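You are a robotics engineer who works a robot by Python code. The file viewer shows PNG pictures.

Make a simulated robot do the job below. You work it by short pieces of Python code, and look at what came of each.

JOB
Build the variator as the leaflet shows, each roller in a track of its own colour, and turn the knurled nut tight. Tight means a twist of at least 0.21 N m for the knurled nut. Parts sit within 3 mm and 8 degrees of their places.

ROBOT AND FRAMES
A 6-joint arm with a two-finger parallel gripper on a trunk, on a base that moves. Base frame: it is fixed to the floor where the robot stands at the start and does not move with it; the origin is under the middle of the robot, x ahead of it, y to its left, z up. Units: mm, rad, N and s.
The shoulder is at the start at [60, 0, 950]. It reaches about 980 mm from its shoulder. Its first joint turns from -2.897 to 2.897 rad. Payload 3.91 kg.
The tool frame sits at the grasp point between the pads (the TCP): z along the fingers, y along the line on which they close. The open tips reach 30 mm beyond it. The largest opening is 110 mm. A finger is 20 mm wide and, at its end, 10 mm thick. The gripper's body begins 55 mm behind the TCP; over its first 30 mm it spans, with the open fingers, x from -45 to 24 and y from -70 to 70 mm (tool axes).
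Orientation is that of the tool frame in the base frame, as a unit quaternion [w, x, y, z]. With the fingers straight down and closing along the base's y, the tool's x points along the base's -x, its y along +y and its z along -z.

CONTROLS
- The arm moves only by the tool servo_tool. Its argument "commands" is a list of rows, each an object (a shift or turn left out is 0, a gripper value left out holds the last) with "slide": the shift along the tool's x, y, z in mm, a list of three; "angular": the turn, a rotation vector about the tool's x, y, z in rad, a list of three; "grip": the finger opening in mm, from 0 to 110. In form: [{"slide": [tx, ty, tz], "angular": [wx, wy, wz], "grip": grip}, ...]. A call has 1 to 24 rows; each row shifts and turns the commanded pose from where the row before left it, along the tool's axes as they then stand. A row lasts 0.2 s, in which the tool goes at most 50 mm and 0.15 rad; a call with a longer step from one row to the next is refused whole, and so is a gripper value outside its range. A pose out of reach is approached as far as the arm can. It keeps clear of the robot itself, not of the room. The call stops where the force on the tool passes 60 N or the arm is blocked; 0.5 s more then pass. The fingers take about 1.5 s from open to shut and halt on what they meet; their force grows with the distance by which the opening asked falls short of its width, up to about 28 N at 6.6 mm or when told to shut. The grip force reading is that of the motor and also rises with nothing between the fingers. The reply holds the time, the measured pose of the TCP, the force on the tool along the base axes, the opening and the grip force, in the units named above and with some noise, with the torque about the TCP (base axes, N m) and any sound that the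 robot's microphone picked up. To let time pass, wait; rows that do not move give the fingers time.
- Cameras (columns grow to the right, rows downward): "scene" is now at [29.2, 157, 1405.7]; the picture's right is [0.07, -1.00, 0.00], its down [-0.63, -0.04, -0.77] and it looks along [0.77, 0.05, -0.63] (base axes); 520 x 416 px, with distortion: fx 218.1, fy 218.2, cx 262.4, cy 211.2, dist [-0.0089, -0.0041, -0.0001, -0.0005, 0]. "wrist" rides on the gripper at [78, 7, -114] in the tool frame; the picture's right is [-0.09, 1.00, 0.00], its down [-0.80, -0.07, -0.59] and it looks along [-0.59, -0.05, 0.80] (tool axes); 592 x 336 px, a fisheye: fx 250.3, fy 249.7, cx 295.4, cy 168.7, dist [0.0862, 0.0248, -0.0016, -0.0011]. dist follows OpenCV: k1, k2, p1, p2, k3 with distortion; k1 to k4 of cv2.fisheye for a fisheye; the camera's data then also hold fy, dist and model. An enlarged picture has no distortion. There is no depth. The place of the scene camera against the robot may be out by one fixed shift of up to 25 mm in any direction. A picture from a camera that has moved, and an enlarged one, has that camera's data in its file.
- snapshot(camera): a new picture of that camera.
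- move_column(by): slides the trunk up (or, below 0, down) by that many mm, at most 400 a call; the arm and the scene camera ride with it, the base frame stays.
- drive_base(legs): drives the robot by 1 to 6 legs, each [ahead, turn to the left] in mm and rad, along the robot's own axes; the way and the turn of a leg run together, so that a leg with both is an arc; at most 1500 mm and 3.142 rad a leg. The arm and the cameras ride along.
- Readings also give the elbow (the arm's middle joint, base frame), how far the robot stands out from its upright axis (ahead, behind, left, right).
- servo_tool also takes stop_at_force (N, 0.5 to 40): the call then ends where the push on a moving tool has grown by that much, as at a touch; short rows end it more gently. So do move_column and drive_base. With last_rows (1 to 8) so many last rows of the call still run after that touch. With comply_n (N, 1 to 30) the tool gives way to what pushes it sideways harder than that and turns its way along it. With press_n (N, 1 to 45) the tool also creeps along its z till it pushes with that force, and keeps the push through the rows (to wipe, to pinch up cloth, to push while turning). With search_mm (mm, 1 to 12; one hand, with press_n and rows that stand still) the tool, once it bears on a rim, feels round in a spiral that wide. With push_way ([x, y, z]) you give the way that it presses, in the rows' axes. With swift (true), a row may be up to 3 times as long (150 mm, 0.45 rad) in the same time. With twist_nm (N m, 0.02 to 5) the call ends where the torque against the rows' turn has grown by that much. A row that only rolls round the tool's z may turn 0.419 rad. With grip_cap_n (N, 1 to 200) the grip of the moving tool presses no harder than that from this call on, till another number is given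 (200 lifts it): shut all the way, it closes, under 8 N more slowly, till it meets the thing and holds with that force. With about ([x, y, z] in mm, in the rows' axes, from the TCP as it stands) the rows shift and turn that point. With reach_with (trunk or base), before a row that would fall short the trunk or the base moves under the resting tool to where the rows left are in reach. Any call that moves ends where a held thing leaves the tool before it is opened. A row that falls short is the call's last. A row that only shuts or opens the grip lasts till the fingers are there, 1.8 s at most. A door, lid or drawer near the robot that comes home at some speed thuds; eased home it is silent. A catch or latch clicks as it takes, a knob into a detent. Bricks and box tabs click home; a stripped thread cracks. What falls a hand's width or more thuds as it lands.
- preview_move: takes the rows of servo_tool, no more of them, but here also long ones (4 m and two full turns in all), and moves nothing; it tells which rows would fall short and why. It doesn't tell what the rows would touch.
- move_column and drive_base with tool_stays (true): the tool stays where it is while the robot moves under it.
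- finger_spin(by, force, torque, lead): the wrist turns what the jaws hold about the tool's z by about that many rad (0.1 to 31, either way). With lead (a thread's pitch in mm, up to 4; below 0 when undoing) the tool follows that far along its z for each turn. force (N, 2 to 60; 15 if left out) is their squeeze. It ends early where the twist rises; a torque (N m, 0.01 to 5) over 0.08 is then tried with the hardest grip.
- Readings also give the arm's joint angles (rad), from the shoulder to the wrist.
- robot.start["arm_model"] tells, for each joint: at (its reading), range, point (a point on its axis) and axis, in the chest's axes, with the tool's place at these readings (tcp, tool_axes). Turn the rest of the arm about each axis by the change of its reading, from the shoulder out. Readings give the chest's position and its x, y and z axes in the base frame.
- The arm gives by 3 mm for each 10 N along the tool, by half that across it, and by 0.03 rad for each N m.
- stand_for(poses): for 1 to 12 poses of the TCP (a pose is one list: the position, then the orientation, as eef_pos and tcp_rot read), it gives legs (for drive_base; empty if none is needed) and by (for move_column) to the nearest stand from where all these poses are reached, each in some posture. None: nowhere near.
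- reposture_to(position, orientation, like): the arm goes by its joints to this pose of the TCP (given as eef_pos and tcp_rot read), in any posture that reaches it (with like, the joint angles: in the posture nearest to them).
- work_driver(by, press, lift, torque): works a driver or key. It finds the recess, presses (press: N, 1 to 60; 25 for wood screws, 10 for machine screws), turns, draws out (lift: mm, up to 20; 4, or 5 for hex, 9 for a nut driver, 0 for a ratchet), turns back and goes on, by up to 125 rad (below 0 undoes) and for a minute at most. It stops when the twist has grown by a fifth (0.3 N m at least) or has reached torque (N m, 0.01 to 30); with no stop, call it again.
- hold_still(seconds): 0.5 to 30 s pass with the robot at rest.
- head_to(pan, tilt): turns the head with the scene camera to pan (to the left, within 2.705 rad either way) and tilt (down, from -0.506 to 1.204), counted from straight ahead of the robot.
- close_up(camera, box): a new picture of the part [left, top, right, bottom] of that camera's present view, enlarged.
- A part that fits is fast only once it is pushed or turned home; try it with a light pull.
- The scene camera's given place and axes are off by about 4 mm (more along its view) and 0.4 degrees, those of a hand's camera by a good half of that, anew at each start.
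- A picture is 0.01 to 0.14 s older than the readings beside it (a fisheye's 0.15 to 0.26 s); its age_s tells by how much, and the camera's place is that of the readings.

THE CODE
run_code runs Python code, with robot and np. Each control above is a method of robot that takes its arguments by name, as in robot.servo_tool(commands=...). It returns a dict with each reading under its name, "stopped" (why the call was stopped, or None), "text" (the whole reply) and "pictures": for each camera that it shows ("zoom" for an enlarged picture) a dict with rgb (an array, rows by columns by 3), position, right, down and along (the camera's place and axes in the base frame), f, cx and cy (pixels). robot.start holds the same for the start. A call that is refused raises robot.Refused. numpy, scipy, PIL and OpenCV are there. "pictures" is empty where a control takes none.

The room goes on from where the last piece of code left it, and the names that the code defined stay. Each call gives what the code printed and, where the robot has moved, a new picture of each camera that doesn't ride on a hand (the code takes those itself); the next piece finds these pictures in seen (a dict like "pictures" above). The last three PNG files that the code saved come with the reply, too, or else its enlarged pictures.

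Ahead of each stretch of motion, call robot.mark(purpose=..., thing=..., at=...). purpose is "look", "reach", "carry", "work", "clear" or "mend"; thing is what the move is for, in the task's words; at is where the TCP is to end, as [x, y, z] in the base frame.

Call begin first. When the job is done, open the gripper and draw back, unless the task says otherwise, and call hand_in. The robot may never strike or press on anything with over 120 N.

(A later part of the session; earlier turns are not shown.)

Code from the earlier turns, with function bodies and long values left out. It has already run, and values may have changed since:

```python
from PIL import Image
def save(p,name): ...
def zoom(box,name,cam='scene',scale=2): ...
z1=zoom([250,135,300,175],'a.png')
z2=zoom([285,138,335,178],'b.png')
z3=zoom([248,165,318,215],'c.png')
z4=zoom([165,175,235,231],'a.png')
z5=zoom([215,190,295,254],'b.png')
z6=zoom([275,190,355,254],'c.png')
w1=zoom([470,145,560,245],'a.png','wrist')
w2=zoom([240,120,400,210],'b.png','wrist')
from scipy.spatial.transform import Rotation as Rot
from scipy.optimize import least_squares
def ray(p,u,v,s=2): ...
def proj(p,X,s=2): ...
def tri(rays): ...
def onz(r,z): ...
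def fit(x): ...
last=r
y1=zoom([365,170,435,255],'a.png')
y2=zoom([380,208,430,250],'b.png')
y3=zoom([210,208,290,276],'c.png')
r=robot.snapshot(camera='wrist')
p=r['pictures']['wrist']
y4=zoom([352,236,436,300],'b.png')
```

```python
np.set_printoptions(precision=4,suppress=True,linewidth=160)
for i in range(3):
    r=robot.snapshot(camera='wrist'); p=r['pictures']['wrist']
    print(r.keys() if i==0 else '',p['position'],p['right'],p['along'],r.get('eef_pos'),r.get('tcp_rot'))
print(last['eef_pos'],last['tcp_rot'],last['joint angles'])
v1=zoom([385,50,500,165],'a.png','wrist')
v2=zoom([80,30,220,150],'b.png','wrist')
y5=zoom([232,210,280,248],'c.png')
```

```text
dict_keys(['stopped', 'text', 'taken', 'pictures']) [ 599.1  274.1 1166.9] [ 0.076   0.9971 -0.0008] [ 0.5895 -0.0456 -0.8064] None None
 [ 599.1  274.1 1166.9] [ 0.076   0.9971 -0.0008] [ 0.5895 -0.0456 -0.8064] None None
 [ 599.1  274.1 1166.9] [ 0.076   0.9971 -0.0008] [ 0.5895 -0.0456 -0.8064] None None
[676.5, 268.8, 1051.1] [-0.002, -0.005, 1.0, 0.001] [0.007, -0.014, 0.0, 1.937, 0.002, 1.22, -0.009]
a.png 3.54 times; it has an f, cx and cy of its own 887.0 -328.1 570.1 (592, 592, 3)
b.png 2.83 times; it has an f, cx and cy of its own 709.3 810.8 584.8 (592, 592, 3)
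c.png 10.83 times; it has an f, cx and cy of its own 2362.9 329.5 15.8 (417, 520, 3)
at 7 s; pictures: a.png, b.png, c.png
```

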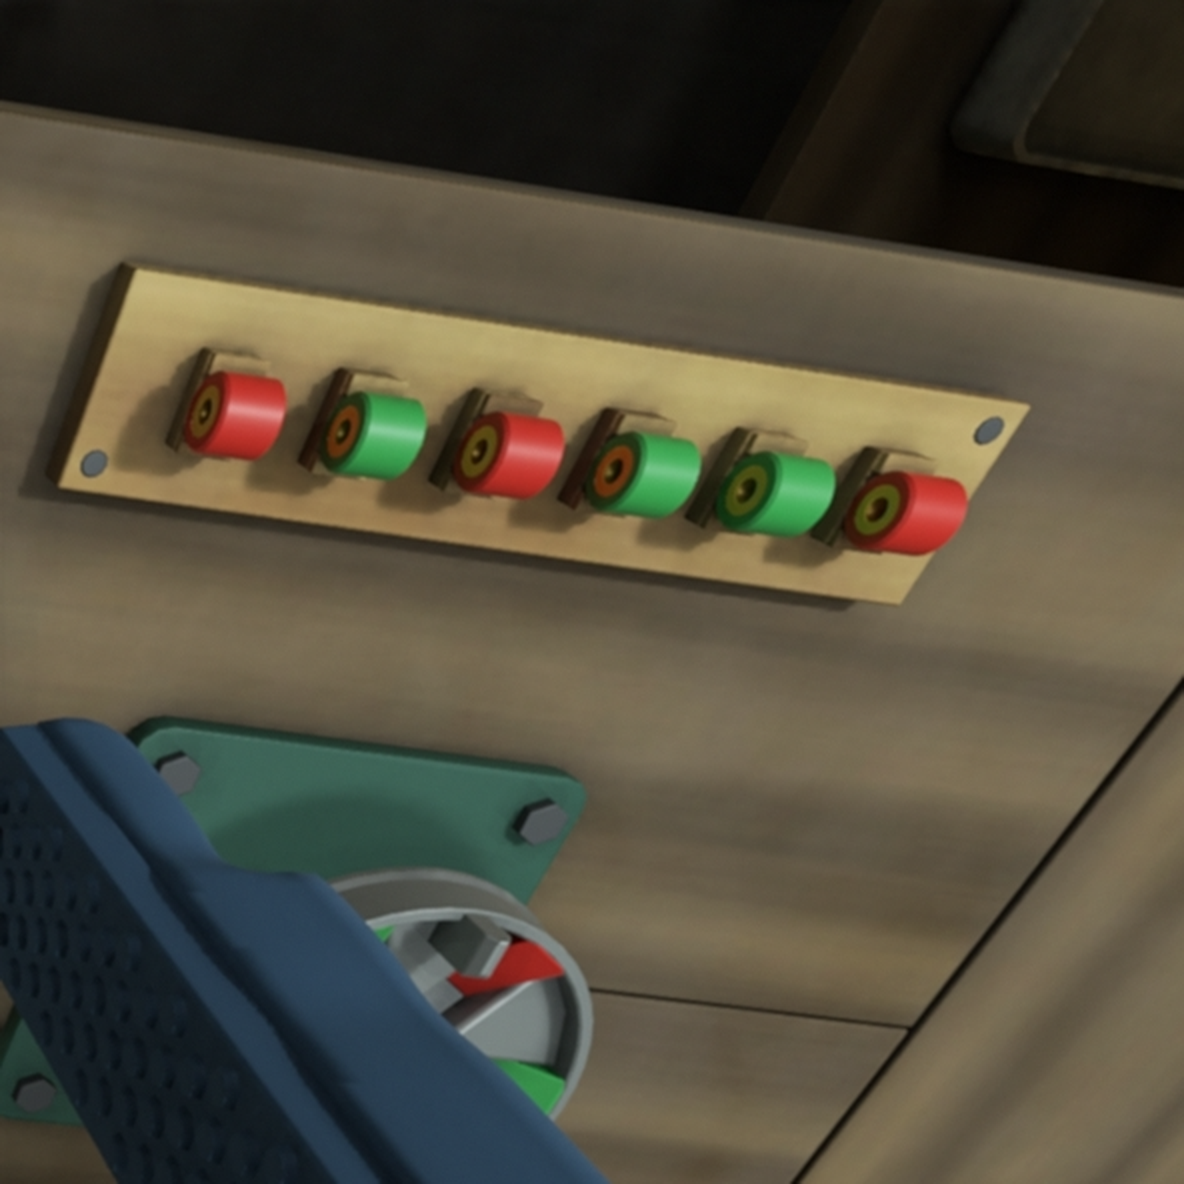

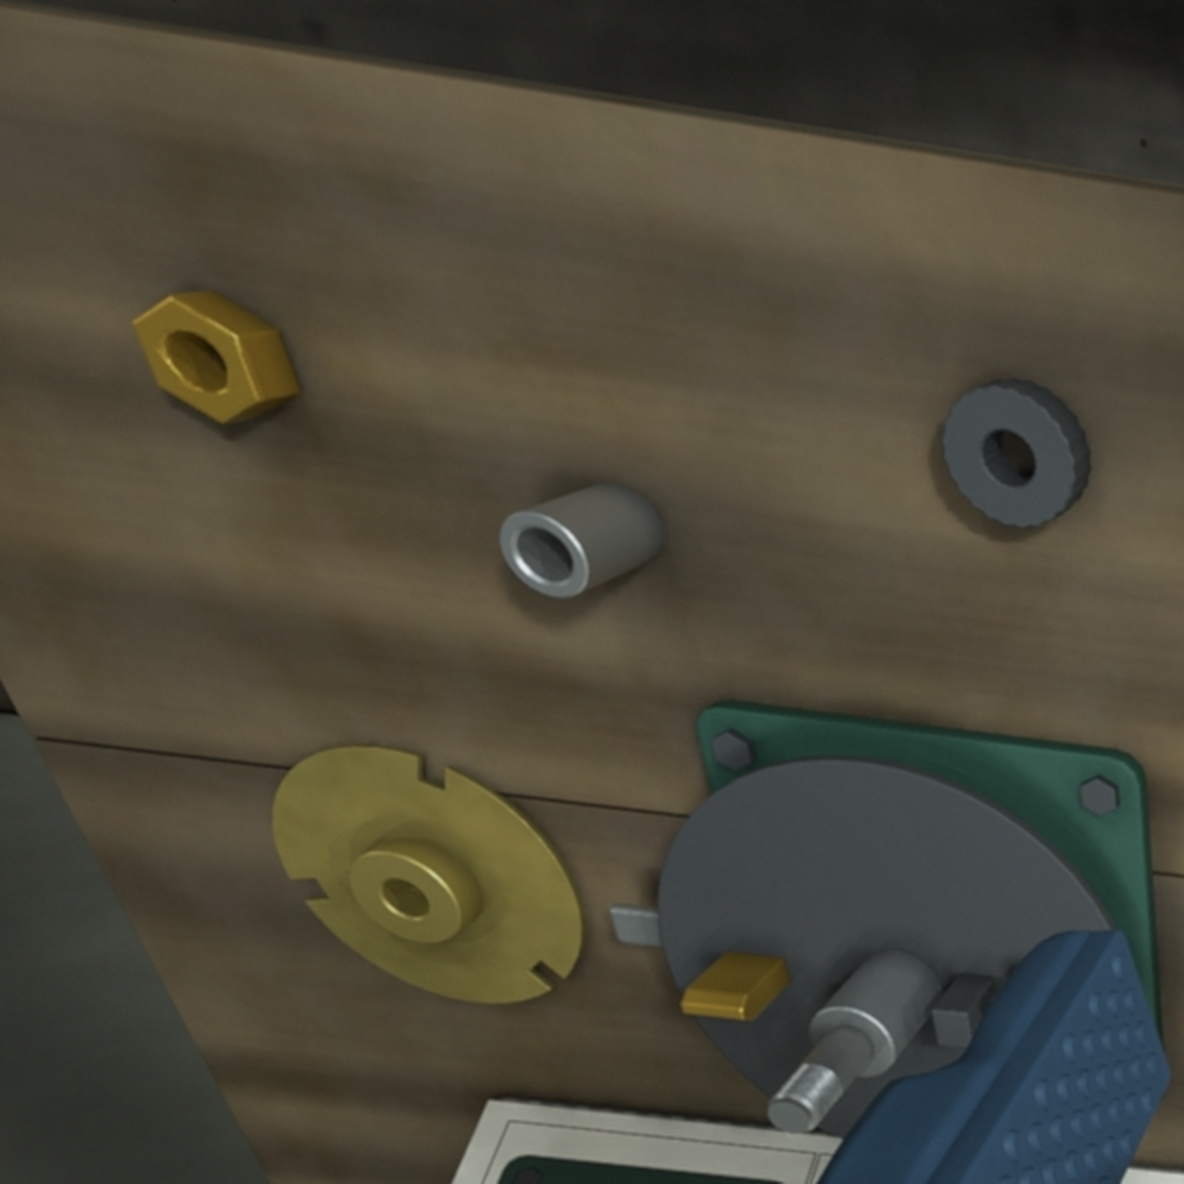

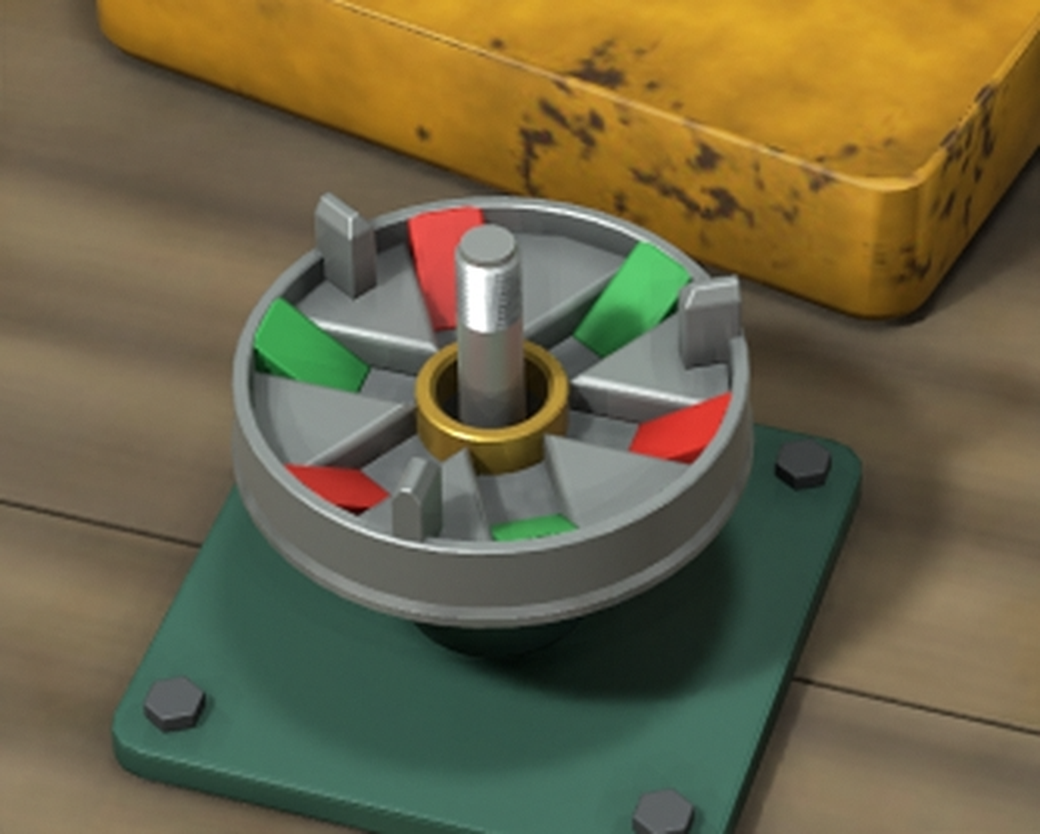

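```python
np.set_printoptions(precision=2,suppress=True,linewidth=160)
for p in (z1,z2,z3,z4,z5,z6): p['cam']='s';p['st']=0;p['id']='s0'
for p in (w1,w2): p['cam']='w';p['st']=0;p['id']='w0'
for p in (y1,y2,y3,y4,y5): p['cam']='s';p['st']=1;p['id']='s1'
for p in (v1,v2): p['cam']='w';p['st']=1;p['id']='w1'
OBS={'shaft':[(z4,541,177),(w1,462,884),(y3,574,159),(y5,488,244)],
'boltNR':[(z4,648,501),(w1,205,552),(y3,674,481),(v1,179,775),(y5,664,809)],
'boltNL':[(z4,386,451),(w1,479,577),(y3,397,417),(v1,543,823),(y5,175,699)],
'boltFR':[(z4,775,335),(y3,753,281),(v1,33,1094),(y5,804,462)],
'screwL':[(z4,82,615),(w1,887,343),(y3,132,619),(v1,989,430)],
'screwR':[(z4,687,663),(w1,204,370),(y3,761,684),(v1,94,463)],
'hex':[(z6,694,677),(w2,200,491),(v2,195,362)],
'sleeve':[(z6,440,511),(w2,505,657),(y4,585,591),(v2,544,554)],
'knurl':[(z6,78,560),(w2,920,552),(y4,137,632),(v2,1008,457),(z5,858,562)],
'bolt2':[(z6,389,441),(w2,539,763),(y4,440,456),(v2,731,750)],
'bolt3':[(z6,93,385),(y4,67,370),(v2,1099,796)],
'plate':[(z6,722,382),(y4,807,376),(v2,405,899)],
'bshaft':[(z6,294,90),(y4,349,55),(v2,791,1112)],
'f6':[(z4,617,655),(w1,319,358),(v1,204,413)],
'f5':[(z4,527,637),(w1,418,369),(v1,342,432)],
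'f4':[(z4,437,618),(w1,519,379),(v1,479,452)],
'f3':[(z4,349,600),(w1,617,389),(v1,613,471)],
'f2':[(z4,261,582),(w1,714,399),(v1,746,490)],
'f1':[(z4,174,565),(w1,812,408),(v1,876,510)],
'rackNR':[(z4,650,752),(w1,272,257),(y3,744,795),(v1,135,267)],
'rackNL':[(z4,56,626),(w1,921,327),(y3,107,631),(v1,1029,405)],
'seam':[(z4,104,325),(w1,721,692),(y3,78,256),(v1,910,1028)],
}
def camR(p):
    M=np.stack([p['right'],p['down'],p['along']],1); U,_,Vt=np.linalg.svd(M); return U@Vt
def corr(p,C):
    R=camR(p); o=np.array(p['position'],float)
    c=C[p['cam']]
    if p['cam']=='s': o=o+c[:3]
    else: o=o+R@c[:3]
    R=R@Rot.from_rotvec(c[3:6]).as_matrix()
    if p['id'] in C:
        e=C[p['id']]; o=o+e[:3]; R=Rot.from_rotvec(e[3:]).as_matrix()@R
    if p['st']==0:
        b=C['base']; Q=Rot.from_rotvec([0,0,b[2]]).as_matrix(); o=Q@o+np.r_[b[:2],0]; R=Q@R
    q=dict(p); q.update(position=o,right=R[:,0],down=R[:,1],along=R[:,2]); return q
def bundle(OBS,sp=0.3,sr=0.001,verbose=True,extra=None):
    names=list(OBS); ids=sorted({o[0]['id'] for v in OBS.values() for o in v})
    X0=np.array([tri([ray(*a) for a in OBS[n]])[0] for n in names])
    def unpack(x):
        C={'s':x[0:6]*[1,1,1,1e-3,1e-3,1e-3],'w':x[6:12]*[1,1,1,1e-3,1e-3,1e-3],'base':x[12:15]*[1,1,1e-3]}
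        for i,k in enumerate(ids): C[k]=x[15+6*i:21+6*i]*[1,1,1,1e-3,1e-3,1e-3]
        return C,x[15+6*len(ids):].reshape(-1,3)
    def f(x,show=False):
        C,X=unpack(x); res=[]; cache={}
        for n,P in zip(names,X):
            rr=[]
            for o in OBS[n]:
                p,u,v=o[:3]
                if id(p) not in cache: cache[id(p)]=corr(p,C)
                e=proj(cache[id(p)],P,*o[3:])[0]-[u,v]; res+=list(e/1.2); rr.append(round(float(np.linalg.norm(e)),1))
            if show: print(n,P,rr)
        res+=list(x[0:3]/15)+list(x[3:6]/6)+list(x[6:9]/2)+list(x[9:12]/3.5)+list(x[12:15]/[1.5,1.5,2])
        for i,k in enumerate(ids): res+=list(x[15+6*i:18+6*i]/sp)+list(x[18+6*i:21+6*i]/(sr*1e3))
        if extra: res+=list(extra(dict(zip(names,X))))
        return np.array(res)
    s=least_squares(f,np.r_[np.zeros(15+6*len(ids)),X0.ravel()])
    if verbose:
        f(s.x,True); print('cost',s.cost); print('s',s.x[:6],'w',s.x[6:12],'base',s.x[12:15])
        for i,k in enumerate(ids): print(k,s.x[15+6*i:21+6*i])
        cov=np.linalg.inv(s.jac.T@s.jac); print('sd',np.sqrt(np.diag(cov))[:15], np.sqrt(np.diag(cov))[15+6*len(ids):][:3])
    C,X=unpack(s.x); return C,dict(zip(names,X))
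def flat(P):
    return [(P['boltNR'][2]-P['boltNL'][2])/.1,(P['boltNR'][2]-P['boltFR'][2])/.1,(P['screwL'][2]-P['screwR'][2])/.1,(P['bolt2'][2]-P['bolt3'][2])/.1,(P['f1'][2]-P['f6'][2])/.1]
C,P=bundle(OBS,extra=flat)
```

```text
shaft [851.59 495.58 857.23] [1.1, 0.4, 1.3, 0.5]
boltNR [796.53 459.85 772.73] [0.7, 1.2, 0.5, 2.7, 3.0]
boltNL [816.05 551.23 772.71] [0.9, 1.6, 0.9, 0.9, 0.9]
boltFR [887.75 439.74 772.72] [1.3, 1.5, 1.4, 1.4]
screwL [729.69 617.94 771.63] [1.4, 1.1, 0.9, 0.6]
screwR [721.37 428.11 771.64] [0.6, 1.2, 0.4, 0.8]
hex [617.6  -70.08 775.95] [0.6, 1.5, 1.5]
sleeve [662.56   5.6  797.14] [1.0, 0.7, 0.9, 0.5]
knurl [653.62 117.58 776.52] [0.8, 0.5, 0.3, 0.4, 0.5]
bolt2 [720.93  13.47 773.25] [0.6, 0.8, 0.6, 0.6]
bolt3 [742.5  112.84 773.25] [0.7, 0.5, 0.3]
plate [ 756.12 -102.31  776.08] [1.0, 0.9, 0.4]
bshaft [780.7   52.71 872.8 ] [1.4, 0.8, 1.1]
f6 [708.55 443.51 785.48] [1.1, 1.1, 0.5]
f5 [714.88 472.8  785.18] [0.2, 0.7, 0.5]
f4 [720.95 501.95 785.73] [0.6, 0.4, 0.3]
f3 [726.99 530.83 786.02] [0.9, 0.5, 0.5]
f2 [733.25 560.07 786.06] [0.7, 0.4, 0.3]
f1 [739.84 589.86 785.51] [1.0, 2.9, 1.9]
rackNR [683.02 430.17 770.81] [2.3, 0.3, 2.3, 1.0]
rackNL [725.21 624.66 770.87] [0.8, 0.4, 0.8, 0.3]
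seam [893.08 678.48 761.45] [2.1, 1.4, 2.0, 0.7]
cost 43.5087591475972
s [-19.46  -6.51  11.11  -0.74  -2.75  -4.37] w [ 0.16  0.26  0.42 -1.35 -1.01  3.34] base [ 0.76 -0.23 -1.54]
s0 [ 0.03  0.22 -0.01  0.44  0.17  0.86]
s1 [-0.04 -0.22  0.02 -0.49 -0.16 -0.72]
w0 [ 0.   -0.23  0.03 -1.72  0.11 -0.27]
w1 [ 0.01  0.23 -0.03  1.81 -0.2  -0.01]
sd [2.87 2.48 2.68 2.59 2.51 2.21 1.98 1.98 1.98 2.44 2.   2.29 1.23 1.32 0.98] [2.64 2.47 2.6 ]
at 7 s; pictures: none, as the robot has not moved
```

```python
from PIL import ImageDraw
def cr(p): return corr(p,C)
def T(*obs): return tri([ray(cr(o[0]),*o[1:]) for o in obs])
ax=P['shaft']
def pol(X): d=X-ax; return 'r=%.1f ang=%.1f z=%.1f'%(np.hypot(*d[:2]),np.degrees(np.arctan2(d[1],d[0])),X[2])
def circ(c,r,n=90,u=(1,0,0),v=(0,1,0)):
    t=np.linspace(0,2*np.pi,n); return np.array(c)+r*(np.outer(np.cos(t),u)+np.outer(np.sin(t),v))
def fitcirc(obs,c0,r0,fixxy=False):
    # horizontal circle through edge points
    def f(x):
        c=np.r_[c0[:2] if fixxy else x[:2],x[2]]
        return [np.hypot(*(onz(ray(cr(p),u,v),c[2])-c)[:2])-x[3] for p,u,v in obs]+[1e-3*(x[0]-c0[0]),1e-3*(x[1]-c0[1])]
    s=least_squares(f,np.r_[c0,r0]); return s.x,np.round(s.fun[:-2],2)
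print('ring',fitcirc([(y5,416,394),(y5,569,390),(y5,492,442),(w1,308,803),(w1,419,768),(w1,355,763),(w1,335,818),(z4,516,274),(z4,606,268),(z4,562,298)],np.r_[ax[:2],820],13))
print('rim',fitcirc([(y5,232,380),(y5,749,385),(y5,490,197),(y5,490,552),(w1,562,750),(w1,205,848),(w1,290,895),(w1,470,697),(z4,407,275),(z4,706,240),(z4,570,178),(z4,540,346)],np.r_[ax[:2],820],45))
for n,o in {'postA':[(y5,416,465),(z4,490,295),(v1,495,948)],'postC':[(y5,712,284),(z4,682,212),(w1,250,862)],'postB':[(y5,338,204),(z4,485,177)],
 'redfar outer L':[(y5,409,217),(w1,378,879)],'redfar outer R':[(y5,480,208),(w1,332,887)],
 'greenL outer near':[(y5,255,340),(w1,524,798),(z4,425,247)],'greenL outer far':[(y5,277,297),(w1,497,824),(z4,446,224)],
 'greenL inner far':[(y5,370,368),(w1,410,792),(z4,502,268)],
 'redfar inner L':[(y5,435,330),(w1,366,820)],
 }.items():
    X,e=T(*o); print(n,X,e,pol(X))
def overlay(p,curves,name,s=2,crop=None,raw=False):
    im=Image.fromarray(np.asarray(p['rgb']).astype(np.uint8)); im=im.resize((im.width*s,im.height*s),Image.LANCZOS)
    d=ImageDraw.Draw(im); q=p if raw else cr(p)
    for cv in curves:
        uv=proj(q,cv,s)
        if len(uv)==1: u,v=uv[0]; d.ellipse([u-2,v-2,u+2,v+2],outline=(0,255,255))
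        else: d.line([tuple(a) for a in uv],fill=(0,255,255),width=1)
    if crop: im=im.crop(crop)
    im.save(name)
e=np.array([np.sin(.2107),np.cos(.2107),0]); nn=np.array([np.cos(.2107),-np.sin(.2107),0])
cv=[]
for i in range(1,7):
    c=P['f%d'%i]; cv+=[circ(c,8.5,u=nn,v=(0,0,1)),circ(c+14*e,8.5,u=nn,v=(0,0,1))]
overlay(v1,cv,'a.png',3,(200,450,1550,950)); overlay(y3,cv,'b.png',3,(130,730,1230,1230))
```

```text
ring (array([851.83, 495.33, 821.73,  14.51]), array([-0.45, -0.7 , -0.56, -0.  ,  0.36, -0.3 ,  0.65, -0.38, -0.08,  1.47]))
rim (array([851.45, 495.49, 827.05,  46.99]), array([-0.12, -0.22, -0.  , -0.73, -0.05, -0.7 ,  0.58, -0.73, -0.11,  0.24, -0.03,  1.87]))
postA [808.66 502.64 841.96] [1.74, 0.94, 1.38] r=43.5 ang=170.7 z=842.0
postC [864.91 456.62 837.59] [0.63, 0.19, 0.5] r=41.2 ang=-71.1 z=837.6
postB [885.05 527.8  834.61] [0.17, 0.17] r=46.4 ang=43.9 z=834.6
redfar outer L [892.19 515.4  826.81] [0.49, 0.49] r=45.2 ang=26.0 z=826.8
redfar outer R [894.88 502.33 827.33] [0.23, 0.23] r=43.8 ang=8.9 z=827.3
greenL outer near [854.71 539.49 827.08] [0.49, 0.06, 0.48] r=44.0 ang=85.9 z=827.1
greenL outer far [865.91 536.53 828.11] [0.17, 0.24, 0.3] r=43.4 ang=70.7 z=828.1
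greenL inner far [862.75 519.33 815.13] [0.44, 1.36, 0.99] r=26.2 ang=64.8 z=815.1
redfar inner L [871.36 508.07 818.63] [1.17, 1.17] r=23.4 ang=32.3 z=818.6
at 7 s; pictures: a.png, b.png
```

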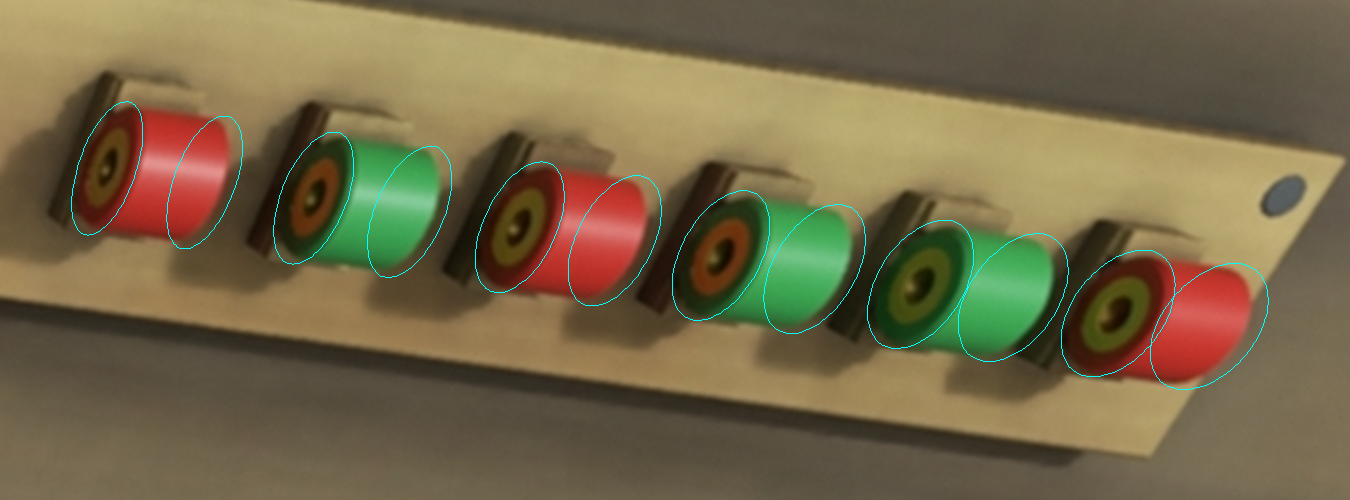

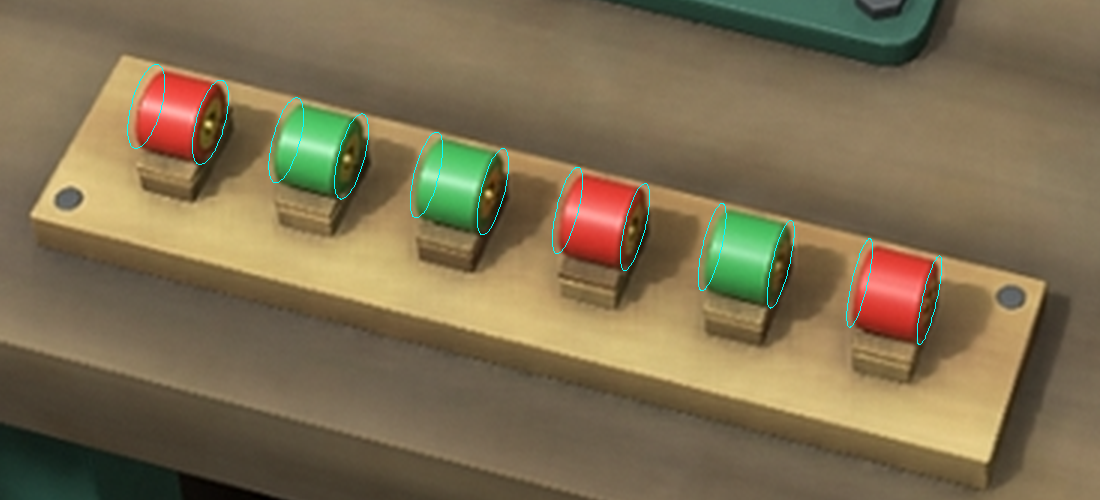

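```python
def Rdown(psi): return Rot.from_rotvec([0,0,psi]).as_matrix()@np.diag([-1.,1,-1])
def q2R(q): return Rot.from_quat([q[1],q[2],q[3],q[0]]).as_matrix()
ST={'p':np.array(last['eef_pos'],float),'R':q2R(last['tcp_rot']),'g':110.}
LOG=[]
def brief(r):
    print({k:r.get(k) for k in ('time_s','stopped','eef_pos','tcp_rot','ft_force','moment','finger_gap','gripper_force')})
    ex=[l for l in r['text'].split('\n') if l.split(':')[0] not in ('time_s','eef_pos','tcp_rot','ft_force','moment','finger_gap','gripper_force','joint angles','elbow','trunk travel left (down, up)','robot x, y, heading','stands out','chest position','chest axes','head pan, tilt')]
    if ex: print('  >>',ex)
def rows_from(poses,grips,p0,R0):
    rows=[];p,R=p0,R0
    for (pn,Rn),g in zip(poses,grips):
        row={'slide':[float(a) for a in R.T@(pn-p)],'angular':[float(a) for a in Rot.from_matrix(R.T@Rn).as_rotvec()]}
        if g is not None: row['grip']=float(g)
        rows.append(row);p,R=pn,Rn
    return rows
def fillet(pts,rad):
    pts=[np.array(a,float) for a in pts]; out=[pts[0]]
    for i in range(1,len(pts)-1):
        a,b,c=pts[i-1:i+2]; r=rad[i-1] if hasattr(rad,'__len__') else rad
        la,lc=np.linalg.norm(a-b),np.linalg.norm(c-b)
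        ra=min(r,la*(0.5 if i>1 else 0.95)); rc=min(r,lc*(0.5 if i<len(pts)-2 else 0.95))
        A=b+(a-b)/la*ra;B=b+(c-b)/lc*rc
        for t in np.linspace(0,1,15): out.append((1-t)**2*A+2*t*(1-t)*b+t*t*B)
    out.append(pts[-1]); return np.array(out)
def plan(pts,R1,v=40,rad=40,rot=(0,1),n=None,w=0.13,p0=None,R0=None):
    p0=ST['p'] if p0 is None else p0; R0=ST['R'] if R0 is None else R0
    path=fillet([p0]+list(pts),rad); s=np.r_[0,np.cumsum(np.linalg.norm(np.diff(path,axis=0),axis=1))]; L=s[-1]
    rv=Rot.from_matrix(R0.T@R1).as_rotvec()
    for N in range(n or 2,60):
        t=np.arange(1,N+1)/N; a=0.3
        u=np.where(t<a,t*t/(2*a),np.where(t>1-a,1-a-(1-t)**2/(2*a),t-a/2))/(1-a)
        k=np.clip((t-rot[0])/(rot[1]-rot[0]),0,1); b=0.2
        k=np.where(k<b,k*k/(2*b),np.where(k>1-b,1-b-(1-k)**2/(2*b),k-b/2))/(1-b)
        if np.diff(np.r_[0,u]).max()*L<=v and np.diff(np.r_[0,k]).max()*np.linalg.norm(rv)<=w: break
    return [(np.array([np.interp(ui*L,s,path[:,j]) for j in range(3)]),R0@Rot.from_rotvec(rv*ki).as_matrix()) for ui,ki in zip(u,k)]
def run(poses,grips=None,**kw):
    global last
    if grips is None: grips=[None]*len(poses)
    rows=rows_from(poses,grips,ST['p'],ST['R'])
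    r=robot.servo_tool(commands=rows,**kw); last=r
    ST['p'],ST['R']=poses[-1][0].copy(),poses[-1][1].copy()
    pm=np.array(r['eef_pos']);Rm=q2R(r['tcp_rot'])
    brief(r); print('  rows',len(rows),'meas-cmd',pm-ST['p'],Rot.from_matrix(Rm@ST['R'].T).as_rotvec()*1e3)
    LOG.append(r); return r
NV=[1]
def wsnap(name=None):
    p=robot.snapshot(camera='wrist')['pictures']['wrist']; NV[0]+=1
    p.update(cam='w',st=1,id='w%d'%NV[0])
    Rm=q2R(last['tcp_rot']); print(p['id'],'cam in tool',Rm.T@(p['position']-np.array(last['eef_pos'])),np.round(Rot.from_matrix(Rm.T@camR(p)).as_rotvec(),4).tolist())
    if name: Image.fromarray(np.asarray(p['rgb']).astype(np.uint8)).resize((1184,672),Image.LANCZOS).save(name)
    return p
def fishproj(p,X):
    Xc=(np.atleast_2d(X)-p['position'])@camR(p); r=np.hypot(Xc[:,0],Xc[:,1]); th=np.arctan2(r,Xc[:,2]); k=p['dist']
    td=th*(1+k[0]*th**2+k[1]*th**4+k[2]*th**6+k[3]*th**8)
    return np.stack([p['f']*td*Xc[:,0]/r+p['cx'],p['fy']*td*Xc[:,1]/r+p['cy']],1)
def wzoom(p,X,half,name,scale=2):
    u,v=fishproj(p,X)[0]
    box=[int(max(0,u-half)),int(max(0,v-half)),int(min(592,u+half)),int(min(336,v+half))]
    z=zoom(box,name,'wrist',scale); z.update(cam='w',st=1,id=p['id']); return z
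PSI=-0.2107
RC={i:P['f%d'%i]+6.5*e for i in range(1,7)}
robot.mark(purpose='reach',thing='first red roller',at=[710,450,815])
run(plan([[712,450,1000]],Rdown(PSI)))
W2=wsnap('a.png')
u1=wzoom(W2,np.r_[ax[:2],825],48,'b.png'); u2=wzoom(W2,(RC[4]+RC[3])/2,90,'c.png')
```

```text
{'time_s': 9.1, 'stopped': None, 'eef_pos': [710.6, 450.3, 1002.8], 'tcp_rot': [0.002, 0.104, 0.995, -0.002], 'ft_force': [0.2, 0.0, 0.4], 'moment': [0.01, -0.01, 0.0], 'finger_gap': 109.9, 'gripper_force': 0.1}
  >> ["joints allow a turn about the tool's z of: [2.269, -3.491]"]
  rows 7 meas-cmd [-1.4  0.3  2.8] [-4.4  -3.56  2.41]
w2 cam in tool [  76.61    7.53 -112.37] [-0.4821, -0.5283, 1.5967]
b.png 5.78 times; it has an f, cx and cy of its own 1445.7 -61.7 362.6 (592, 592, 3)
c.png 2.71 times; it has an f, cx and cy of its own 677.7 102.0 604.0 (592, 592, 3)
at 9 s; pictures: scene, a.png, b.png, c.png
```

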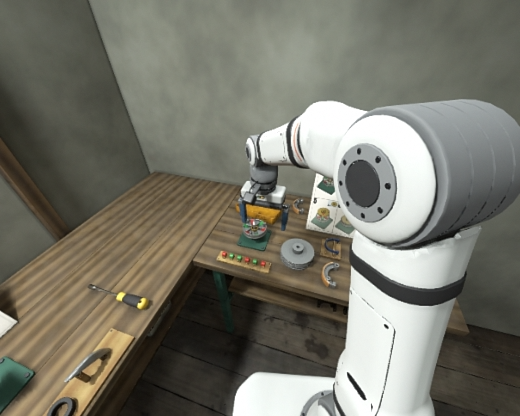

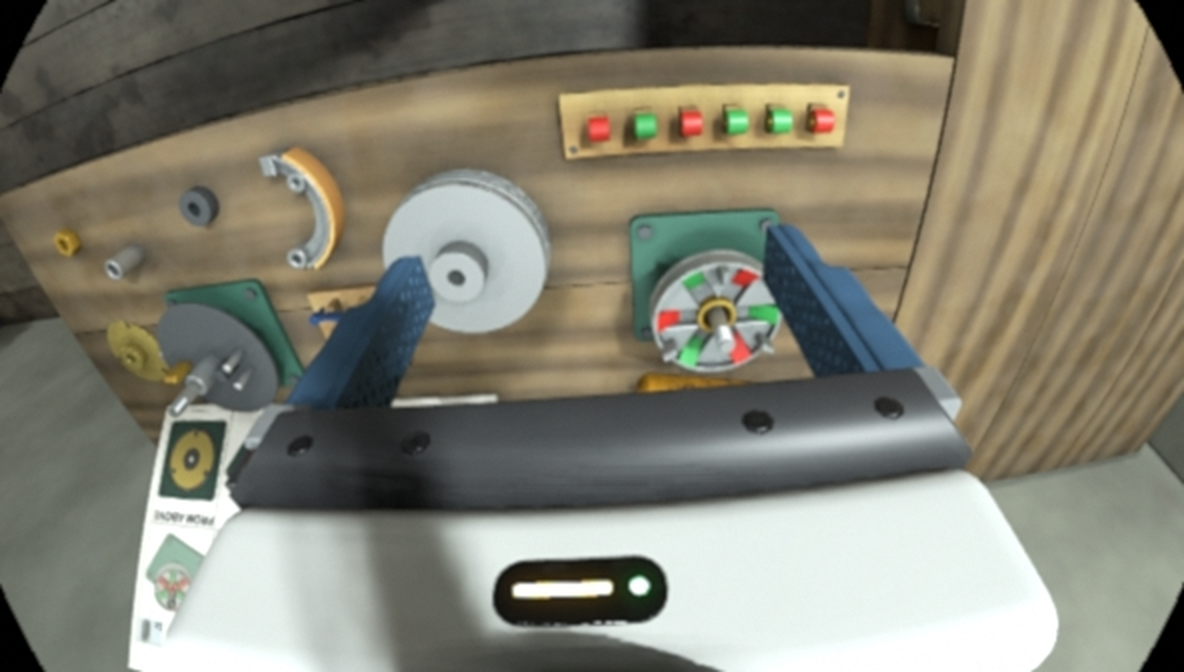

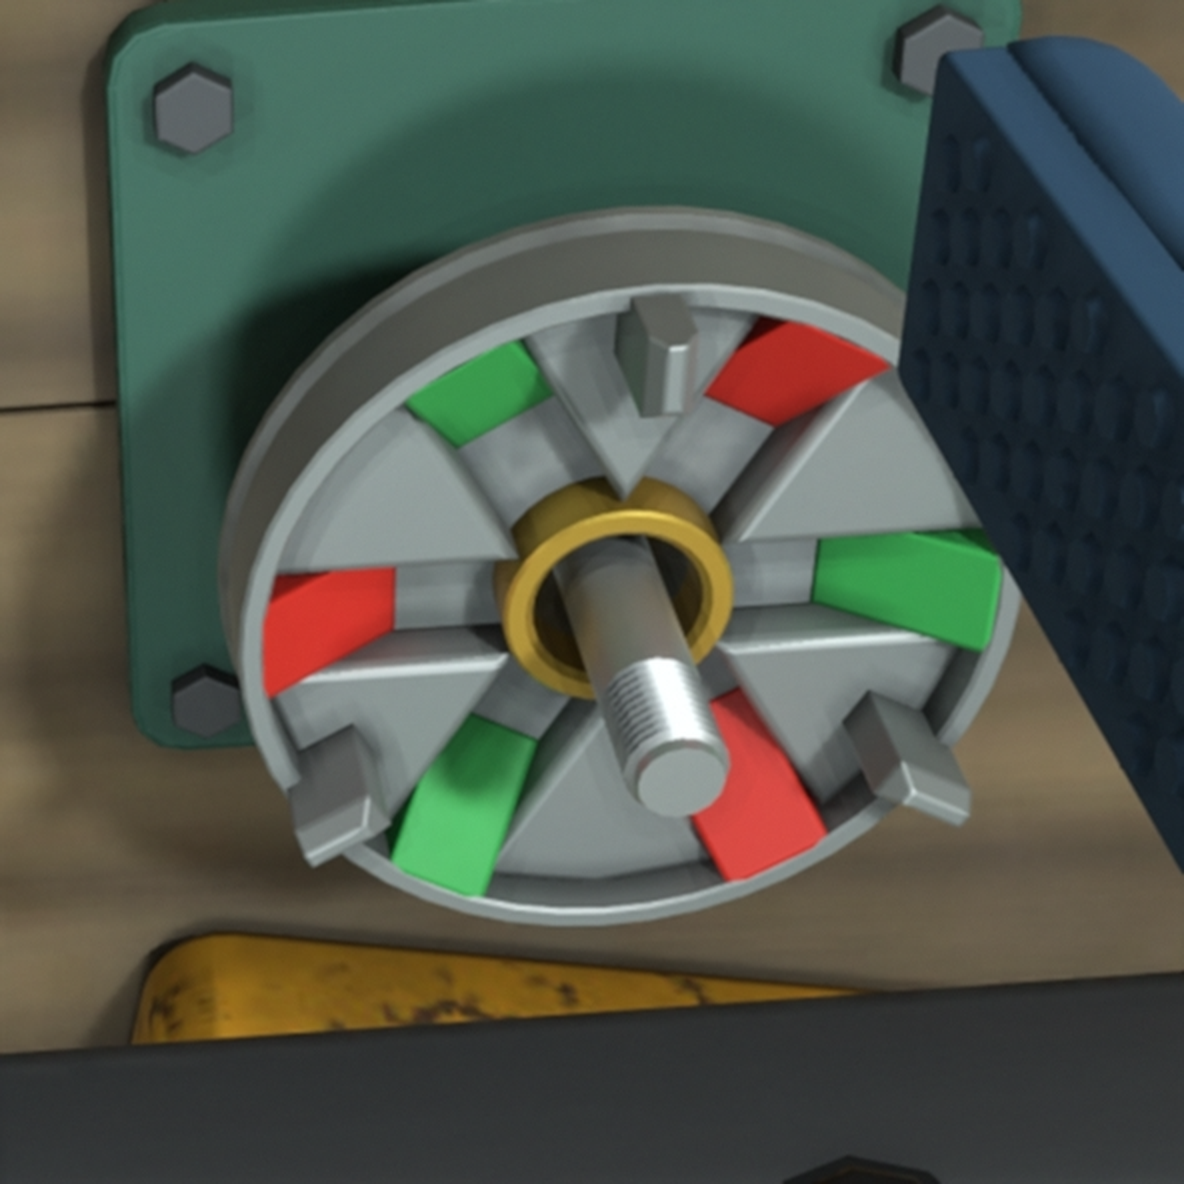

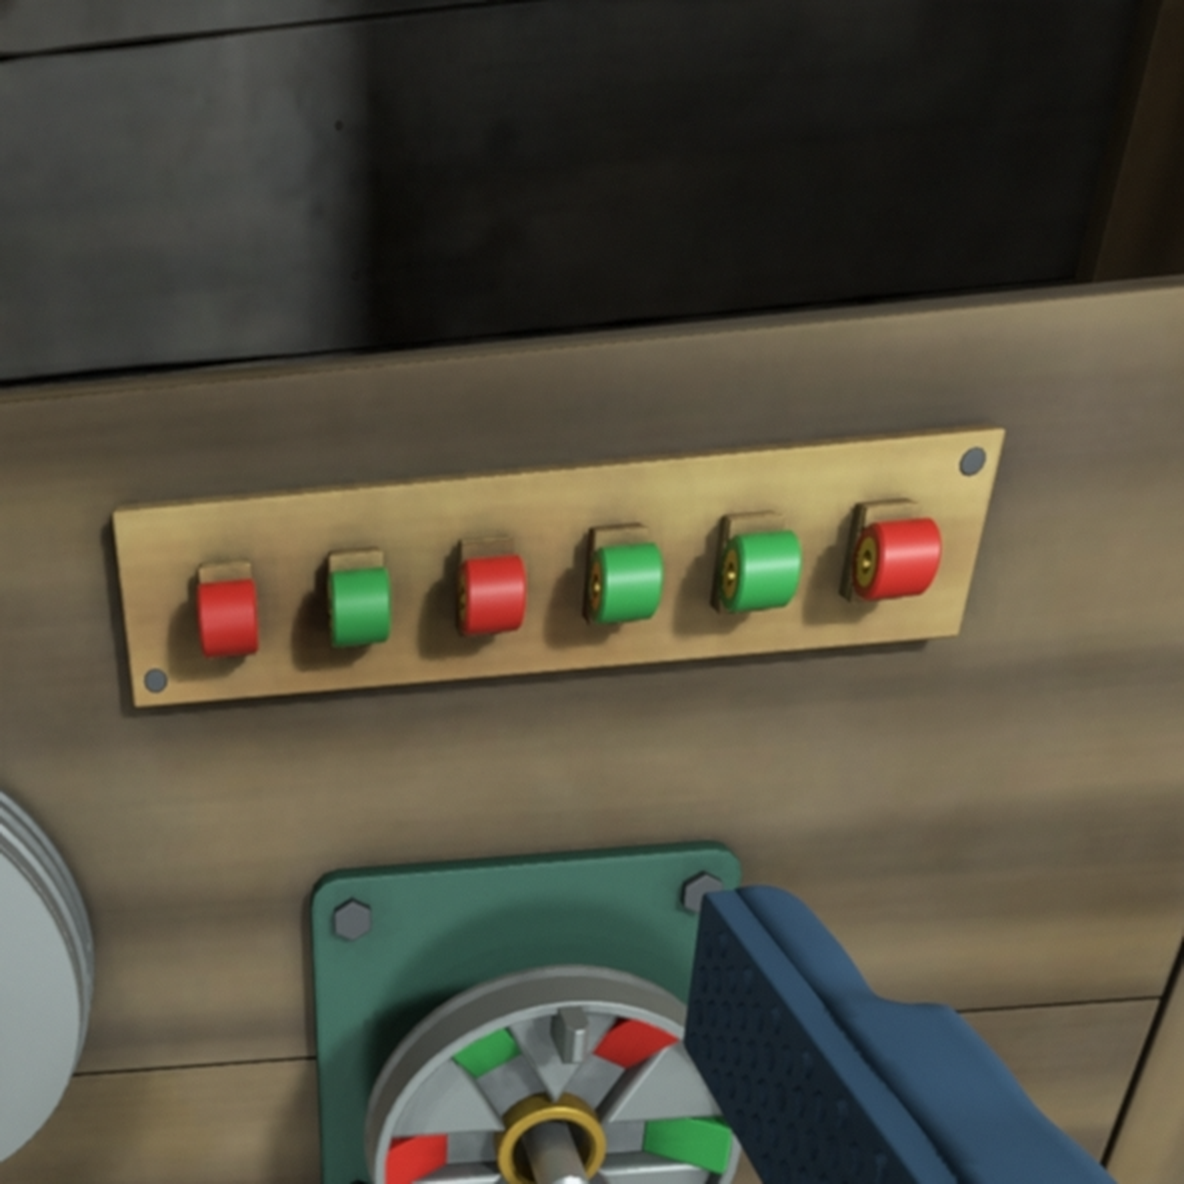

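```python
print(W2['position'],W2['right'],W2['along'])
OBS['shaft'].append((u1,682,777)); OBS['boltNR']+=[(u1,194,117),(u2,351,921)]; OBS['boltFR'].append((u1,205,704))
OBS['screwL'].append((u2,972,461)); OBS['screwR'].append((u2,155,680)); OBS['rackNR'].append((u2,115,513)); OBS['rackNL'].append((u2,1004,429))
OBS['f1'].append((u2,866,563)); OBS['f2'].append((u2,731,574)); OBS['f3'].append((u2,596,586))
C,P=bundle(OBS,extra=flat); ax=P['shaft']
for n,o in {'w168':[(y5,464,453),(u1,626,497)],'w228':[(y5,547,436),(u1,515,557)],'w288':[(y5,580,382),(u1,508,655)],'w48':[(y5,436,347),(u1,722,652)],'w108':[(y5,403,405),(u1,742,540)],
 'g78 in':[(y5,370,368),(u1,813,602)],'g318 in':[(y5,574,336),(u1,537,740)],'r258 in':[(y5,640,427),(u1,395,628)],'r18 in':[(y5,435,330),(u1,738,689)],
 'g78 out far':[(y5,277,297),(u1,987,650)],'g78 out near':[(y5,255,340),(u1,1001,568)],'r18 outL':[(y5,409,217),(u1,826,836)],'r18 outR':[(y5,480,208),(u1,730,882)],
 'g318 outL':[(y5,643,242),(u1,480,897)],'g318 outR':[(y5,691,270),(u1,391,864)],
 'postB top in':[(y5,353,222),(u1,907,766)],'postB top out':[(y5,329,195),(u1,966,810)],'postB foot':[(y5,354,297),(u1,870,691)],
 'postC top in':[(y5,697,287),(u1,367,798)],'postC top out':[(y5,737,278),(u1,303,835)],
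 'wedge348 outer L':[(y5,590,288),(u1,513,838)],
 }.items():
    X,e_=T(*o); print(n,X,e_,pol(X))
print('ring',fitcirc([(y5,416,394),(y5,569,390),(y5,492,442),(u1,503,605),(u1,733,595),(u1,630,509),(u1,560,693),(u1,545,540),(u1,705,545)],np.r_[ax[:2],820],13))
print('rim',fitcirc([(y5,232,380),(y5,749,385),(y5,490,197),(y5,490,552),(u1,243,630),(u1,660,285),(u1,580,926),(u1,1021,585),(u1,350,415),(u1,800,873)],np.r_[ax[:2],820],45))
print('shaft',fitcirc([(u1,637,777),(u1,727,775),(u1,680,815),(u1,684,738),(y5,461,244),(y5,515,244),(y5,488,225),(y5,488,263)],ax,5))
# finger outline in the tool frame (nominal mount)
Rc=np.array([[-0.09,1,0],[-0.80,-0.07,-0.59],[-0.59,-0.05,0.80]]).T
Rtc=Rot.from_rotvec([-0.4821,-0.5283,1.5967]).as_matrix(); print(Rtc)
def toolray(p,u,v,s=2,o=np.array([77.3,7.4,-114.])):
    u=(u+0.5)/s-0.5; v=(v+0.5)/s-0.5
    d=Rtc@np.array([(u-p['cx'])/p['f'],(v-p['cy'])/p['f'],1]); return o,d/np.linalg.norm(d)
def ony(r,y): o,d=r; return o+d*(y-o[1])/d[1]
for uv in [(941,55),(900,370),(1184,845),(1184,400)]: print(uv,ony(toolray(u1,*uv),55))
f1_=wzoom(W2,np.array(last['eef_pos'])+q2R(last['tcp_rot'])@[0,62,5],50,'a.png'); f2_=wzoom(W2,np.array(last['eef_pos'])+q2R(last['tcp_rot'])@[0,-62,5],50,'b.png')
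```

```text
[ 636.8  474.  1114.8] [ 0.29  0.96 -0.  ] [ 0.57 -0.18 -0.8 ]
shaft [861.33 496.66 852.17] [1.7, 0.5, 1.0, 1.5, 1.6]
boltNR [805.55 460.12 766.41] [1.3, 2.0, 1.2, 3.6, 1.8, 2.7, 2.2]
boltNL [825.55 553.17 766.38] [0.9, 2.1, 1.0, 1.0, 0.8]
boltFR [898.52 439.4  766.4 ] [1.7, 1.7, 1.2, 1.6, 1.2]
screwL [737.8  621.24 765.17] [1.2, 1.3, 1.4, 0.7, 0.5]
screwR [728.49 428.19 765.18] [1.0, 1.5, 0.2, 0.4, 1.5]
hex [621.01 -77.9  769.75] [0.7, 1.3, 1.4]
sleeve [666.91  -1.16 791.44] [0.9, 0.6, 1.1, 0.5]
knurl [658.32 112.69 770.38] [1.0, 0.7, 0.2, 0.4, 0.5]
bolt2 [726.3    6.63 767.35] [0.6, 0.6, 0.5, 0.5]
bolt3 [748.65 107.53 767.35] [0.7, 0.7, 0.6]
plate [ 761.66 -111.18  770.36] [0.7, 1.1, 0.5]
bshaft [786.77  46.39 868.88] [1.3, 0.7, 1.0]
f6 [715.63 443.92 779.23] [1.4, 1.0, 0.7]
f5 [722.22 473.73 778.88] [0.3, 0.7, 0.3]
f4 [728.53 503.39 779.41] [0.6, 0.5, 0.4]
f3 [734.98 533.16 779.34] [1.3, 0.8, 0.7, 1.2]
f2 [741.51 562.92 779.37] [1.2, 0.7, 0.6, 1.0]
f1 [748.14 592.7  779.26] [1.2, 3.0, 1.4, 0.9]
rackNR [689.88 430.8  763.78] [2.8, 0.8, 1.1, 2.0, 1.9]
rackNL [733.39 628.25 764.26] [0.8, 0.5, 1.1, 0.7, 0.2]
seam [904.73 682.6  754.81] [1.7, 0.8, 1.9, 0.7]
cost 75.27075268134641
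s [-23.7   -4.78  13.72   2.78   0.5   -2.87] w [-2.3   2.99  2.42 -2.02 -3.14  5.93] base [-2.89 -2.86 -2.01]
s0 [-0.07  0.14 -0.01  0.14  0.77  0.73]
s1 [ 0.06 -0.14  0.02 -0.2  -0.86 -0.69]
w0 [-0.05 -0.26 -0.03 -1.71 -0.13 -0.27]
w1 [ 0.36  0.55  0.13  2.5  -1.96 -0.63]
w2 [-0.31 -0.29 -0.11 -0.29  2.05  0.33]
sd [2.74 2.4  2.5  2.4  2.13 1.95 1.77 1.9  1.93 2.28 1.59 1.98 1.   1.05 0.95] [1.81 1.8  2.24]
w168 [850.26 500.49 810.42] [0.02, 0.02] r=11.7 ang=160.9 z=810.4
w228 [853.19 485.54 813.08] [0.13, 0.13] r=13.8 ang=-126.2 z=813.1
w288 [868.52 481.5  812.42] [0.79, 0.79] r=16.8 ang=-64.6 z=812.4
w48 [875.26 508.43 813.24] [0.06, 0.06] r=18.2 ang=40.2 z=813.2
w108 [858.25 512.76 814.07] [0.1, 0.1] r=16.4 ang=100.8 z=814.1
g78 in [877.04 521.57 805.21] [0.08, 0.08] r=29.4 ang=57.8 z=805.2
g318 in [888.17 483.75 805.99] [0.05, 0.05] r=29.8 ang=-25.7 z=806.0
r258 in [865.11 469.23 805.22] [0.02, 0.02] r=27.7 ang=-82.1 z=805.2
r18 in [887.2  510.35 806.47] [0.1, 0.1] r=29.3 ang=27.9 z=806.5
g78 out far [879.42 538.97 819.96] [0.1, 0.1] r=46.0 ang=66.8 z=820.0
g78 out near [867.33 541.47 819.98] [0.19, 0.19] r=45.2 ang=82.4 z=820.0
r18 outL [902.71 516.54 821.1 ] [0.1, 0.1] r=45.9 ang=25.7 z=821.1
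r18 outR [908.78 503.7  819.02] [0.03, 0.03] r=48.0 ang=8.4 z=819.0
g318 outL [901.62 471.57 818.93] [0.02, 0.02] r=47.5 ang=-31.9 z=818.9
g318 outR [886.66 461.45 825.82] [0.1, 0.1] r=43.4 ang=-54.3 z=825.8
postB top in [872.49 522.67 845.98] [0.08, 0.08] r=28.3 ang=66.8 z=846.0
postB top out [886.04 529.5  840.48] [0.48, 0.48] r=41.1 ang=53.0 z=840.5
postB foot [884.67 525.16 816.18] [0.05, 0.05] r=36.8 ang=50.7 z=816.2
postC top in [860.99 459.97 844.07] [1.55, 1.55] r=36.7 ang=-90.5 z=844.1
postC top out [863.03 452.21 845.24] [0.87, 0.87] r=44.5 ang=-87.8 z=845.2
wedge348 outer L [901.47 479.77 807.59] [2.17, 2.17] r=43.6 ang=-22.8 z=807.6
ring (array([862.94, 496.3 , 815.09,  14.2 ]), array([ 0.19, -0.19,  0.02, -0.06,  0.3 ,  0.36,  0.08,  0.1 , -0.81]))
rim (array([862.44, 496.55, 821.08,  47.87]), array([-0.13, -0.11, -0.23, -0.06, -0.46,  0.23,  0.21, -0.32,  0.42,  0.45]))
shaft (array([859.95, 496.43, 853.6 ,   5.18]), array([-0.24,  0.1 ,  0.37,  0.49, -0.51, -0.13, -0.05, -0.03]))
[[-0.09 -0.8  -0.59]
 [ 1.   -0.07 -0.05]
 [ 0.   -0.6   0.8 ]]
(941, 55) [13.68 55.   22.07]
(900, 370) [-4.12 55.   21.67]
(1184, 845) [ -3.22  55.   -19.86]
(1184, 400) [ 13.42  55.   -11.6 ]
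a.png 4.96 times; it has an f, cx and cy of its own 1242.4 -285.5 419.0 (592, 592, 3)
b.png 5.05 times; it has an f, cx and cy of its own 1263.2 869.7 334.4 (592, 592, 3)
at 9 s; pictures: a.png, b.png
```

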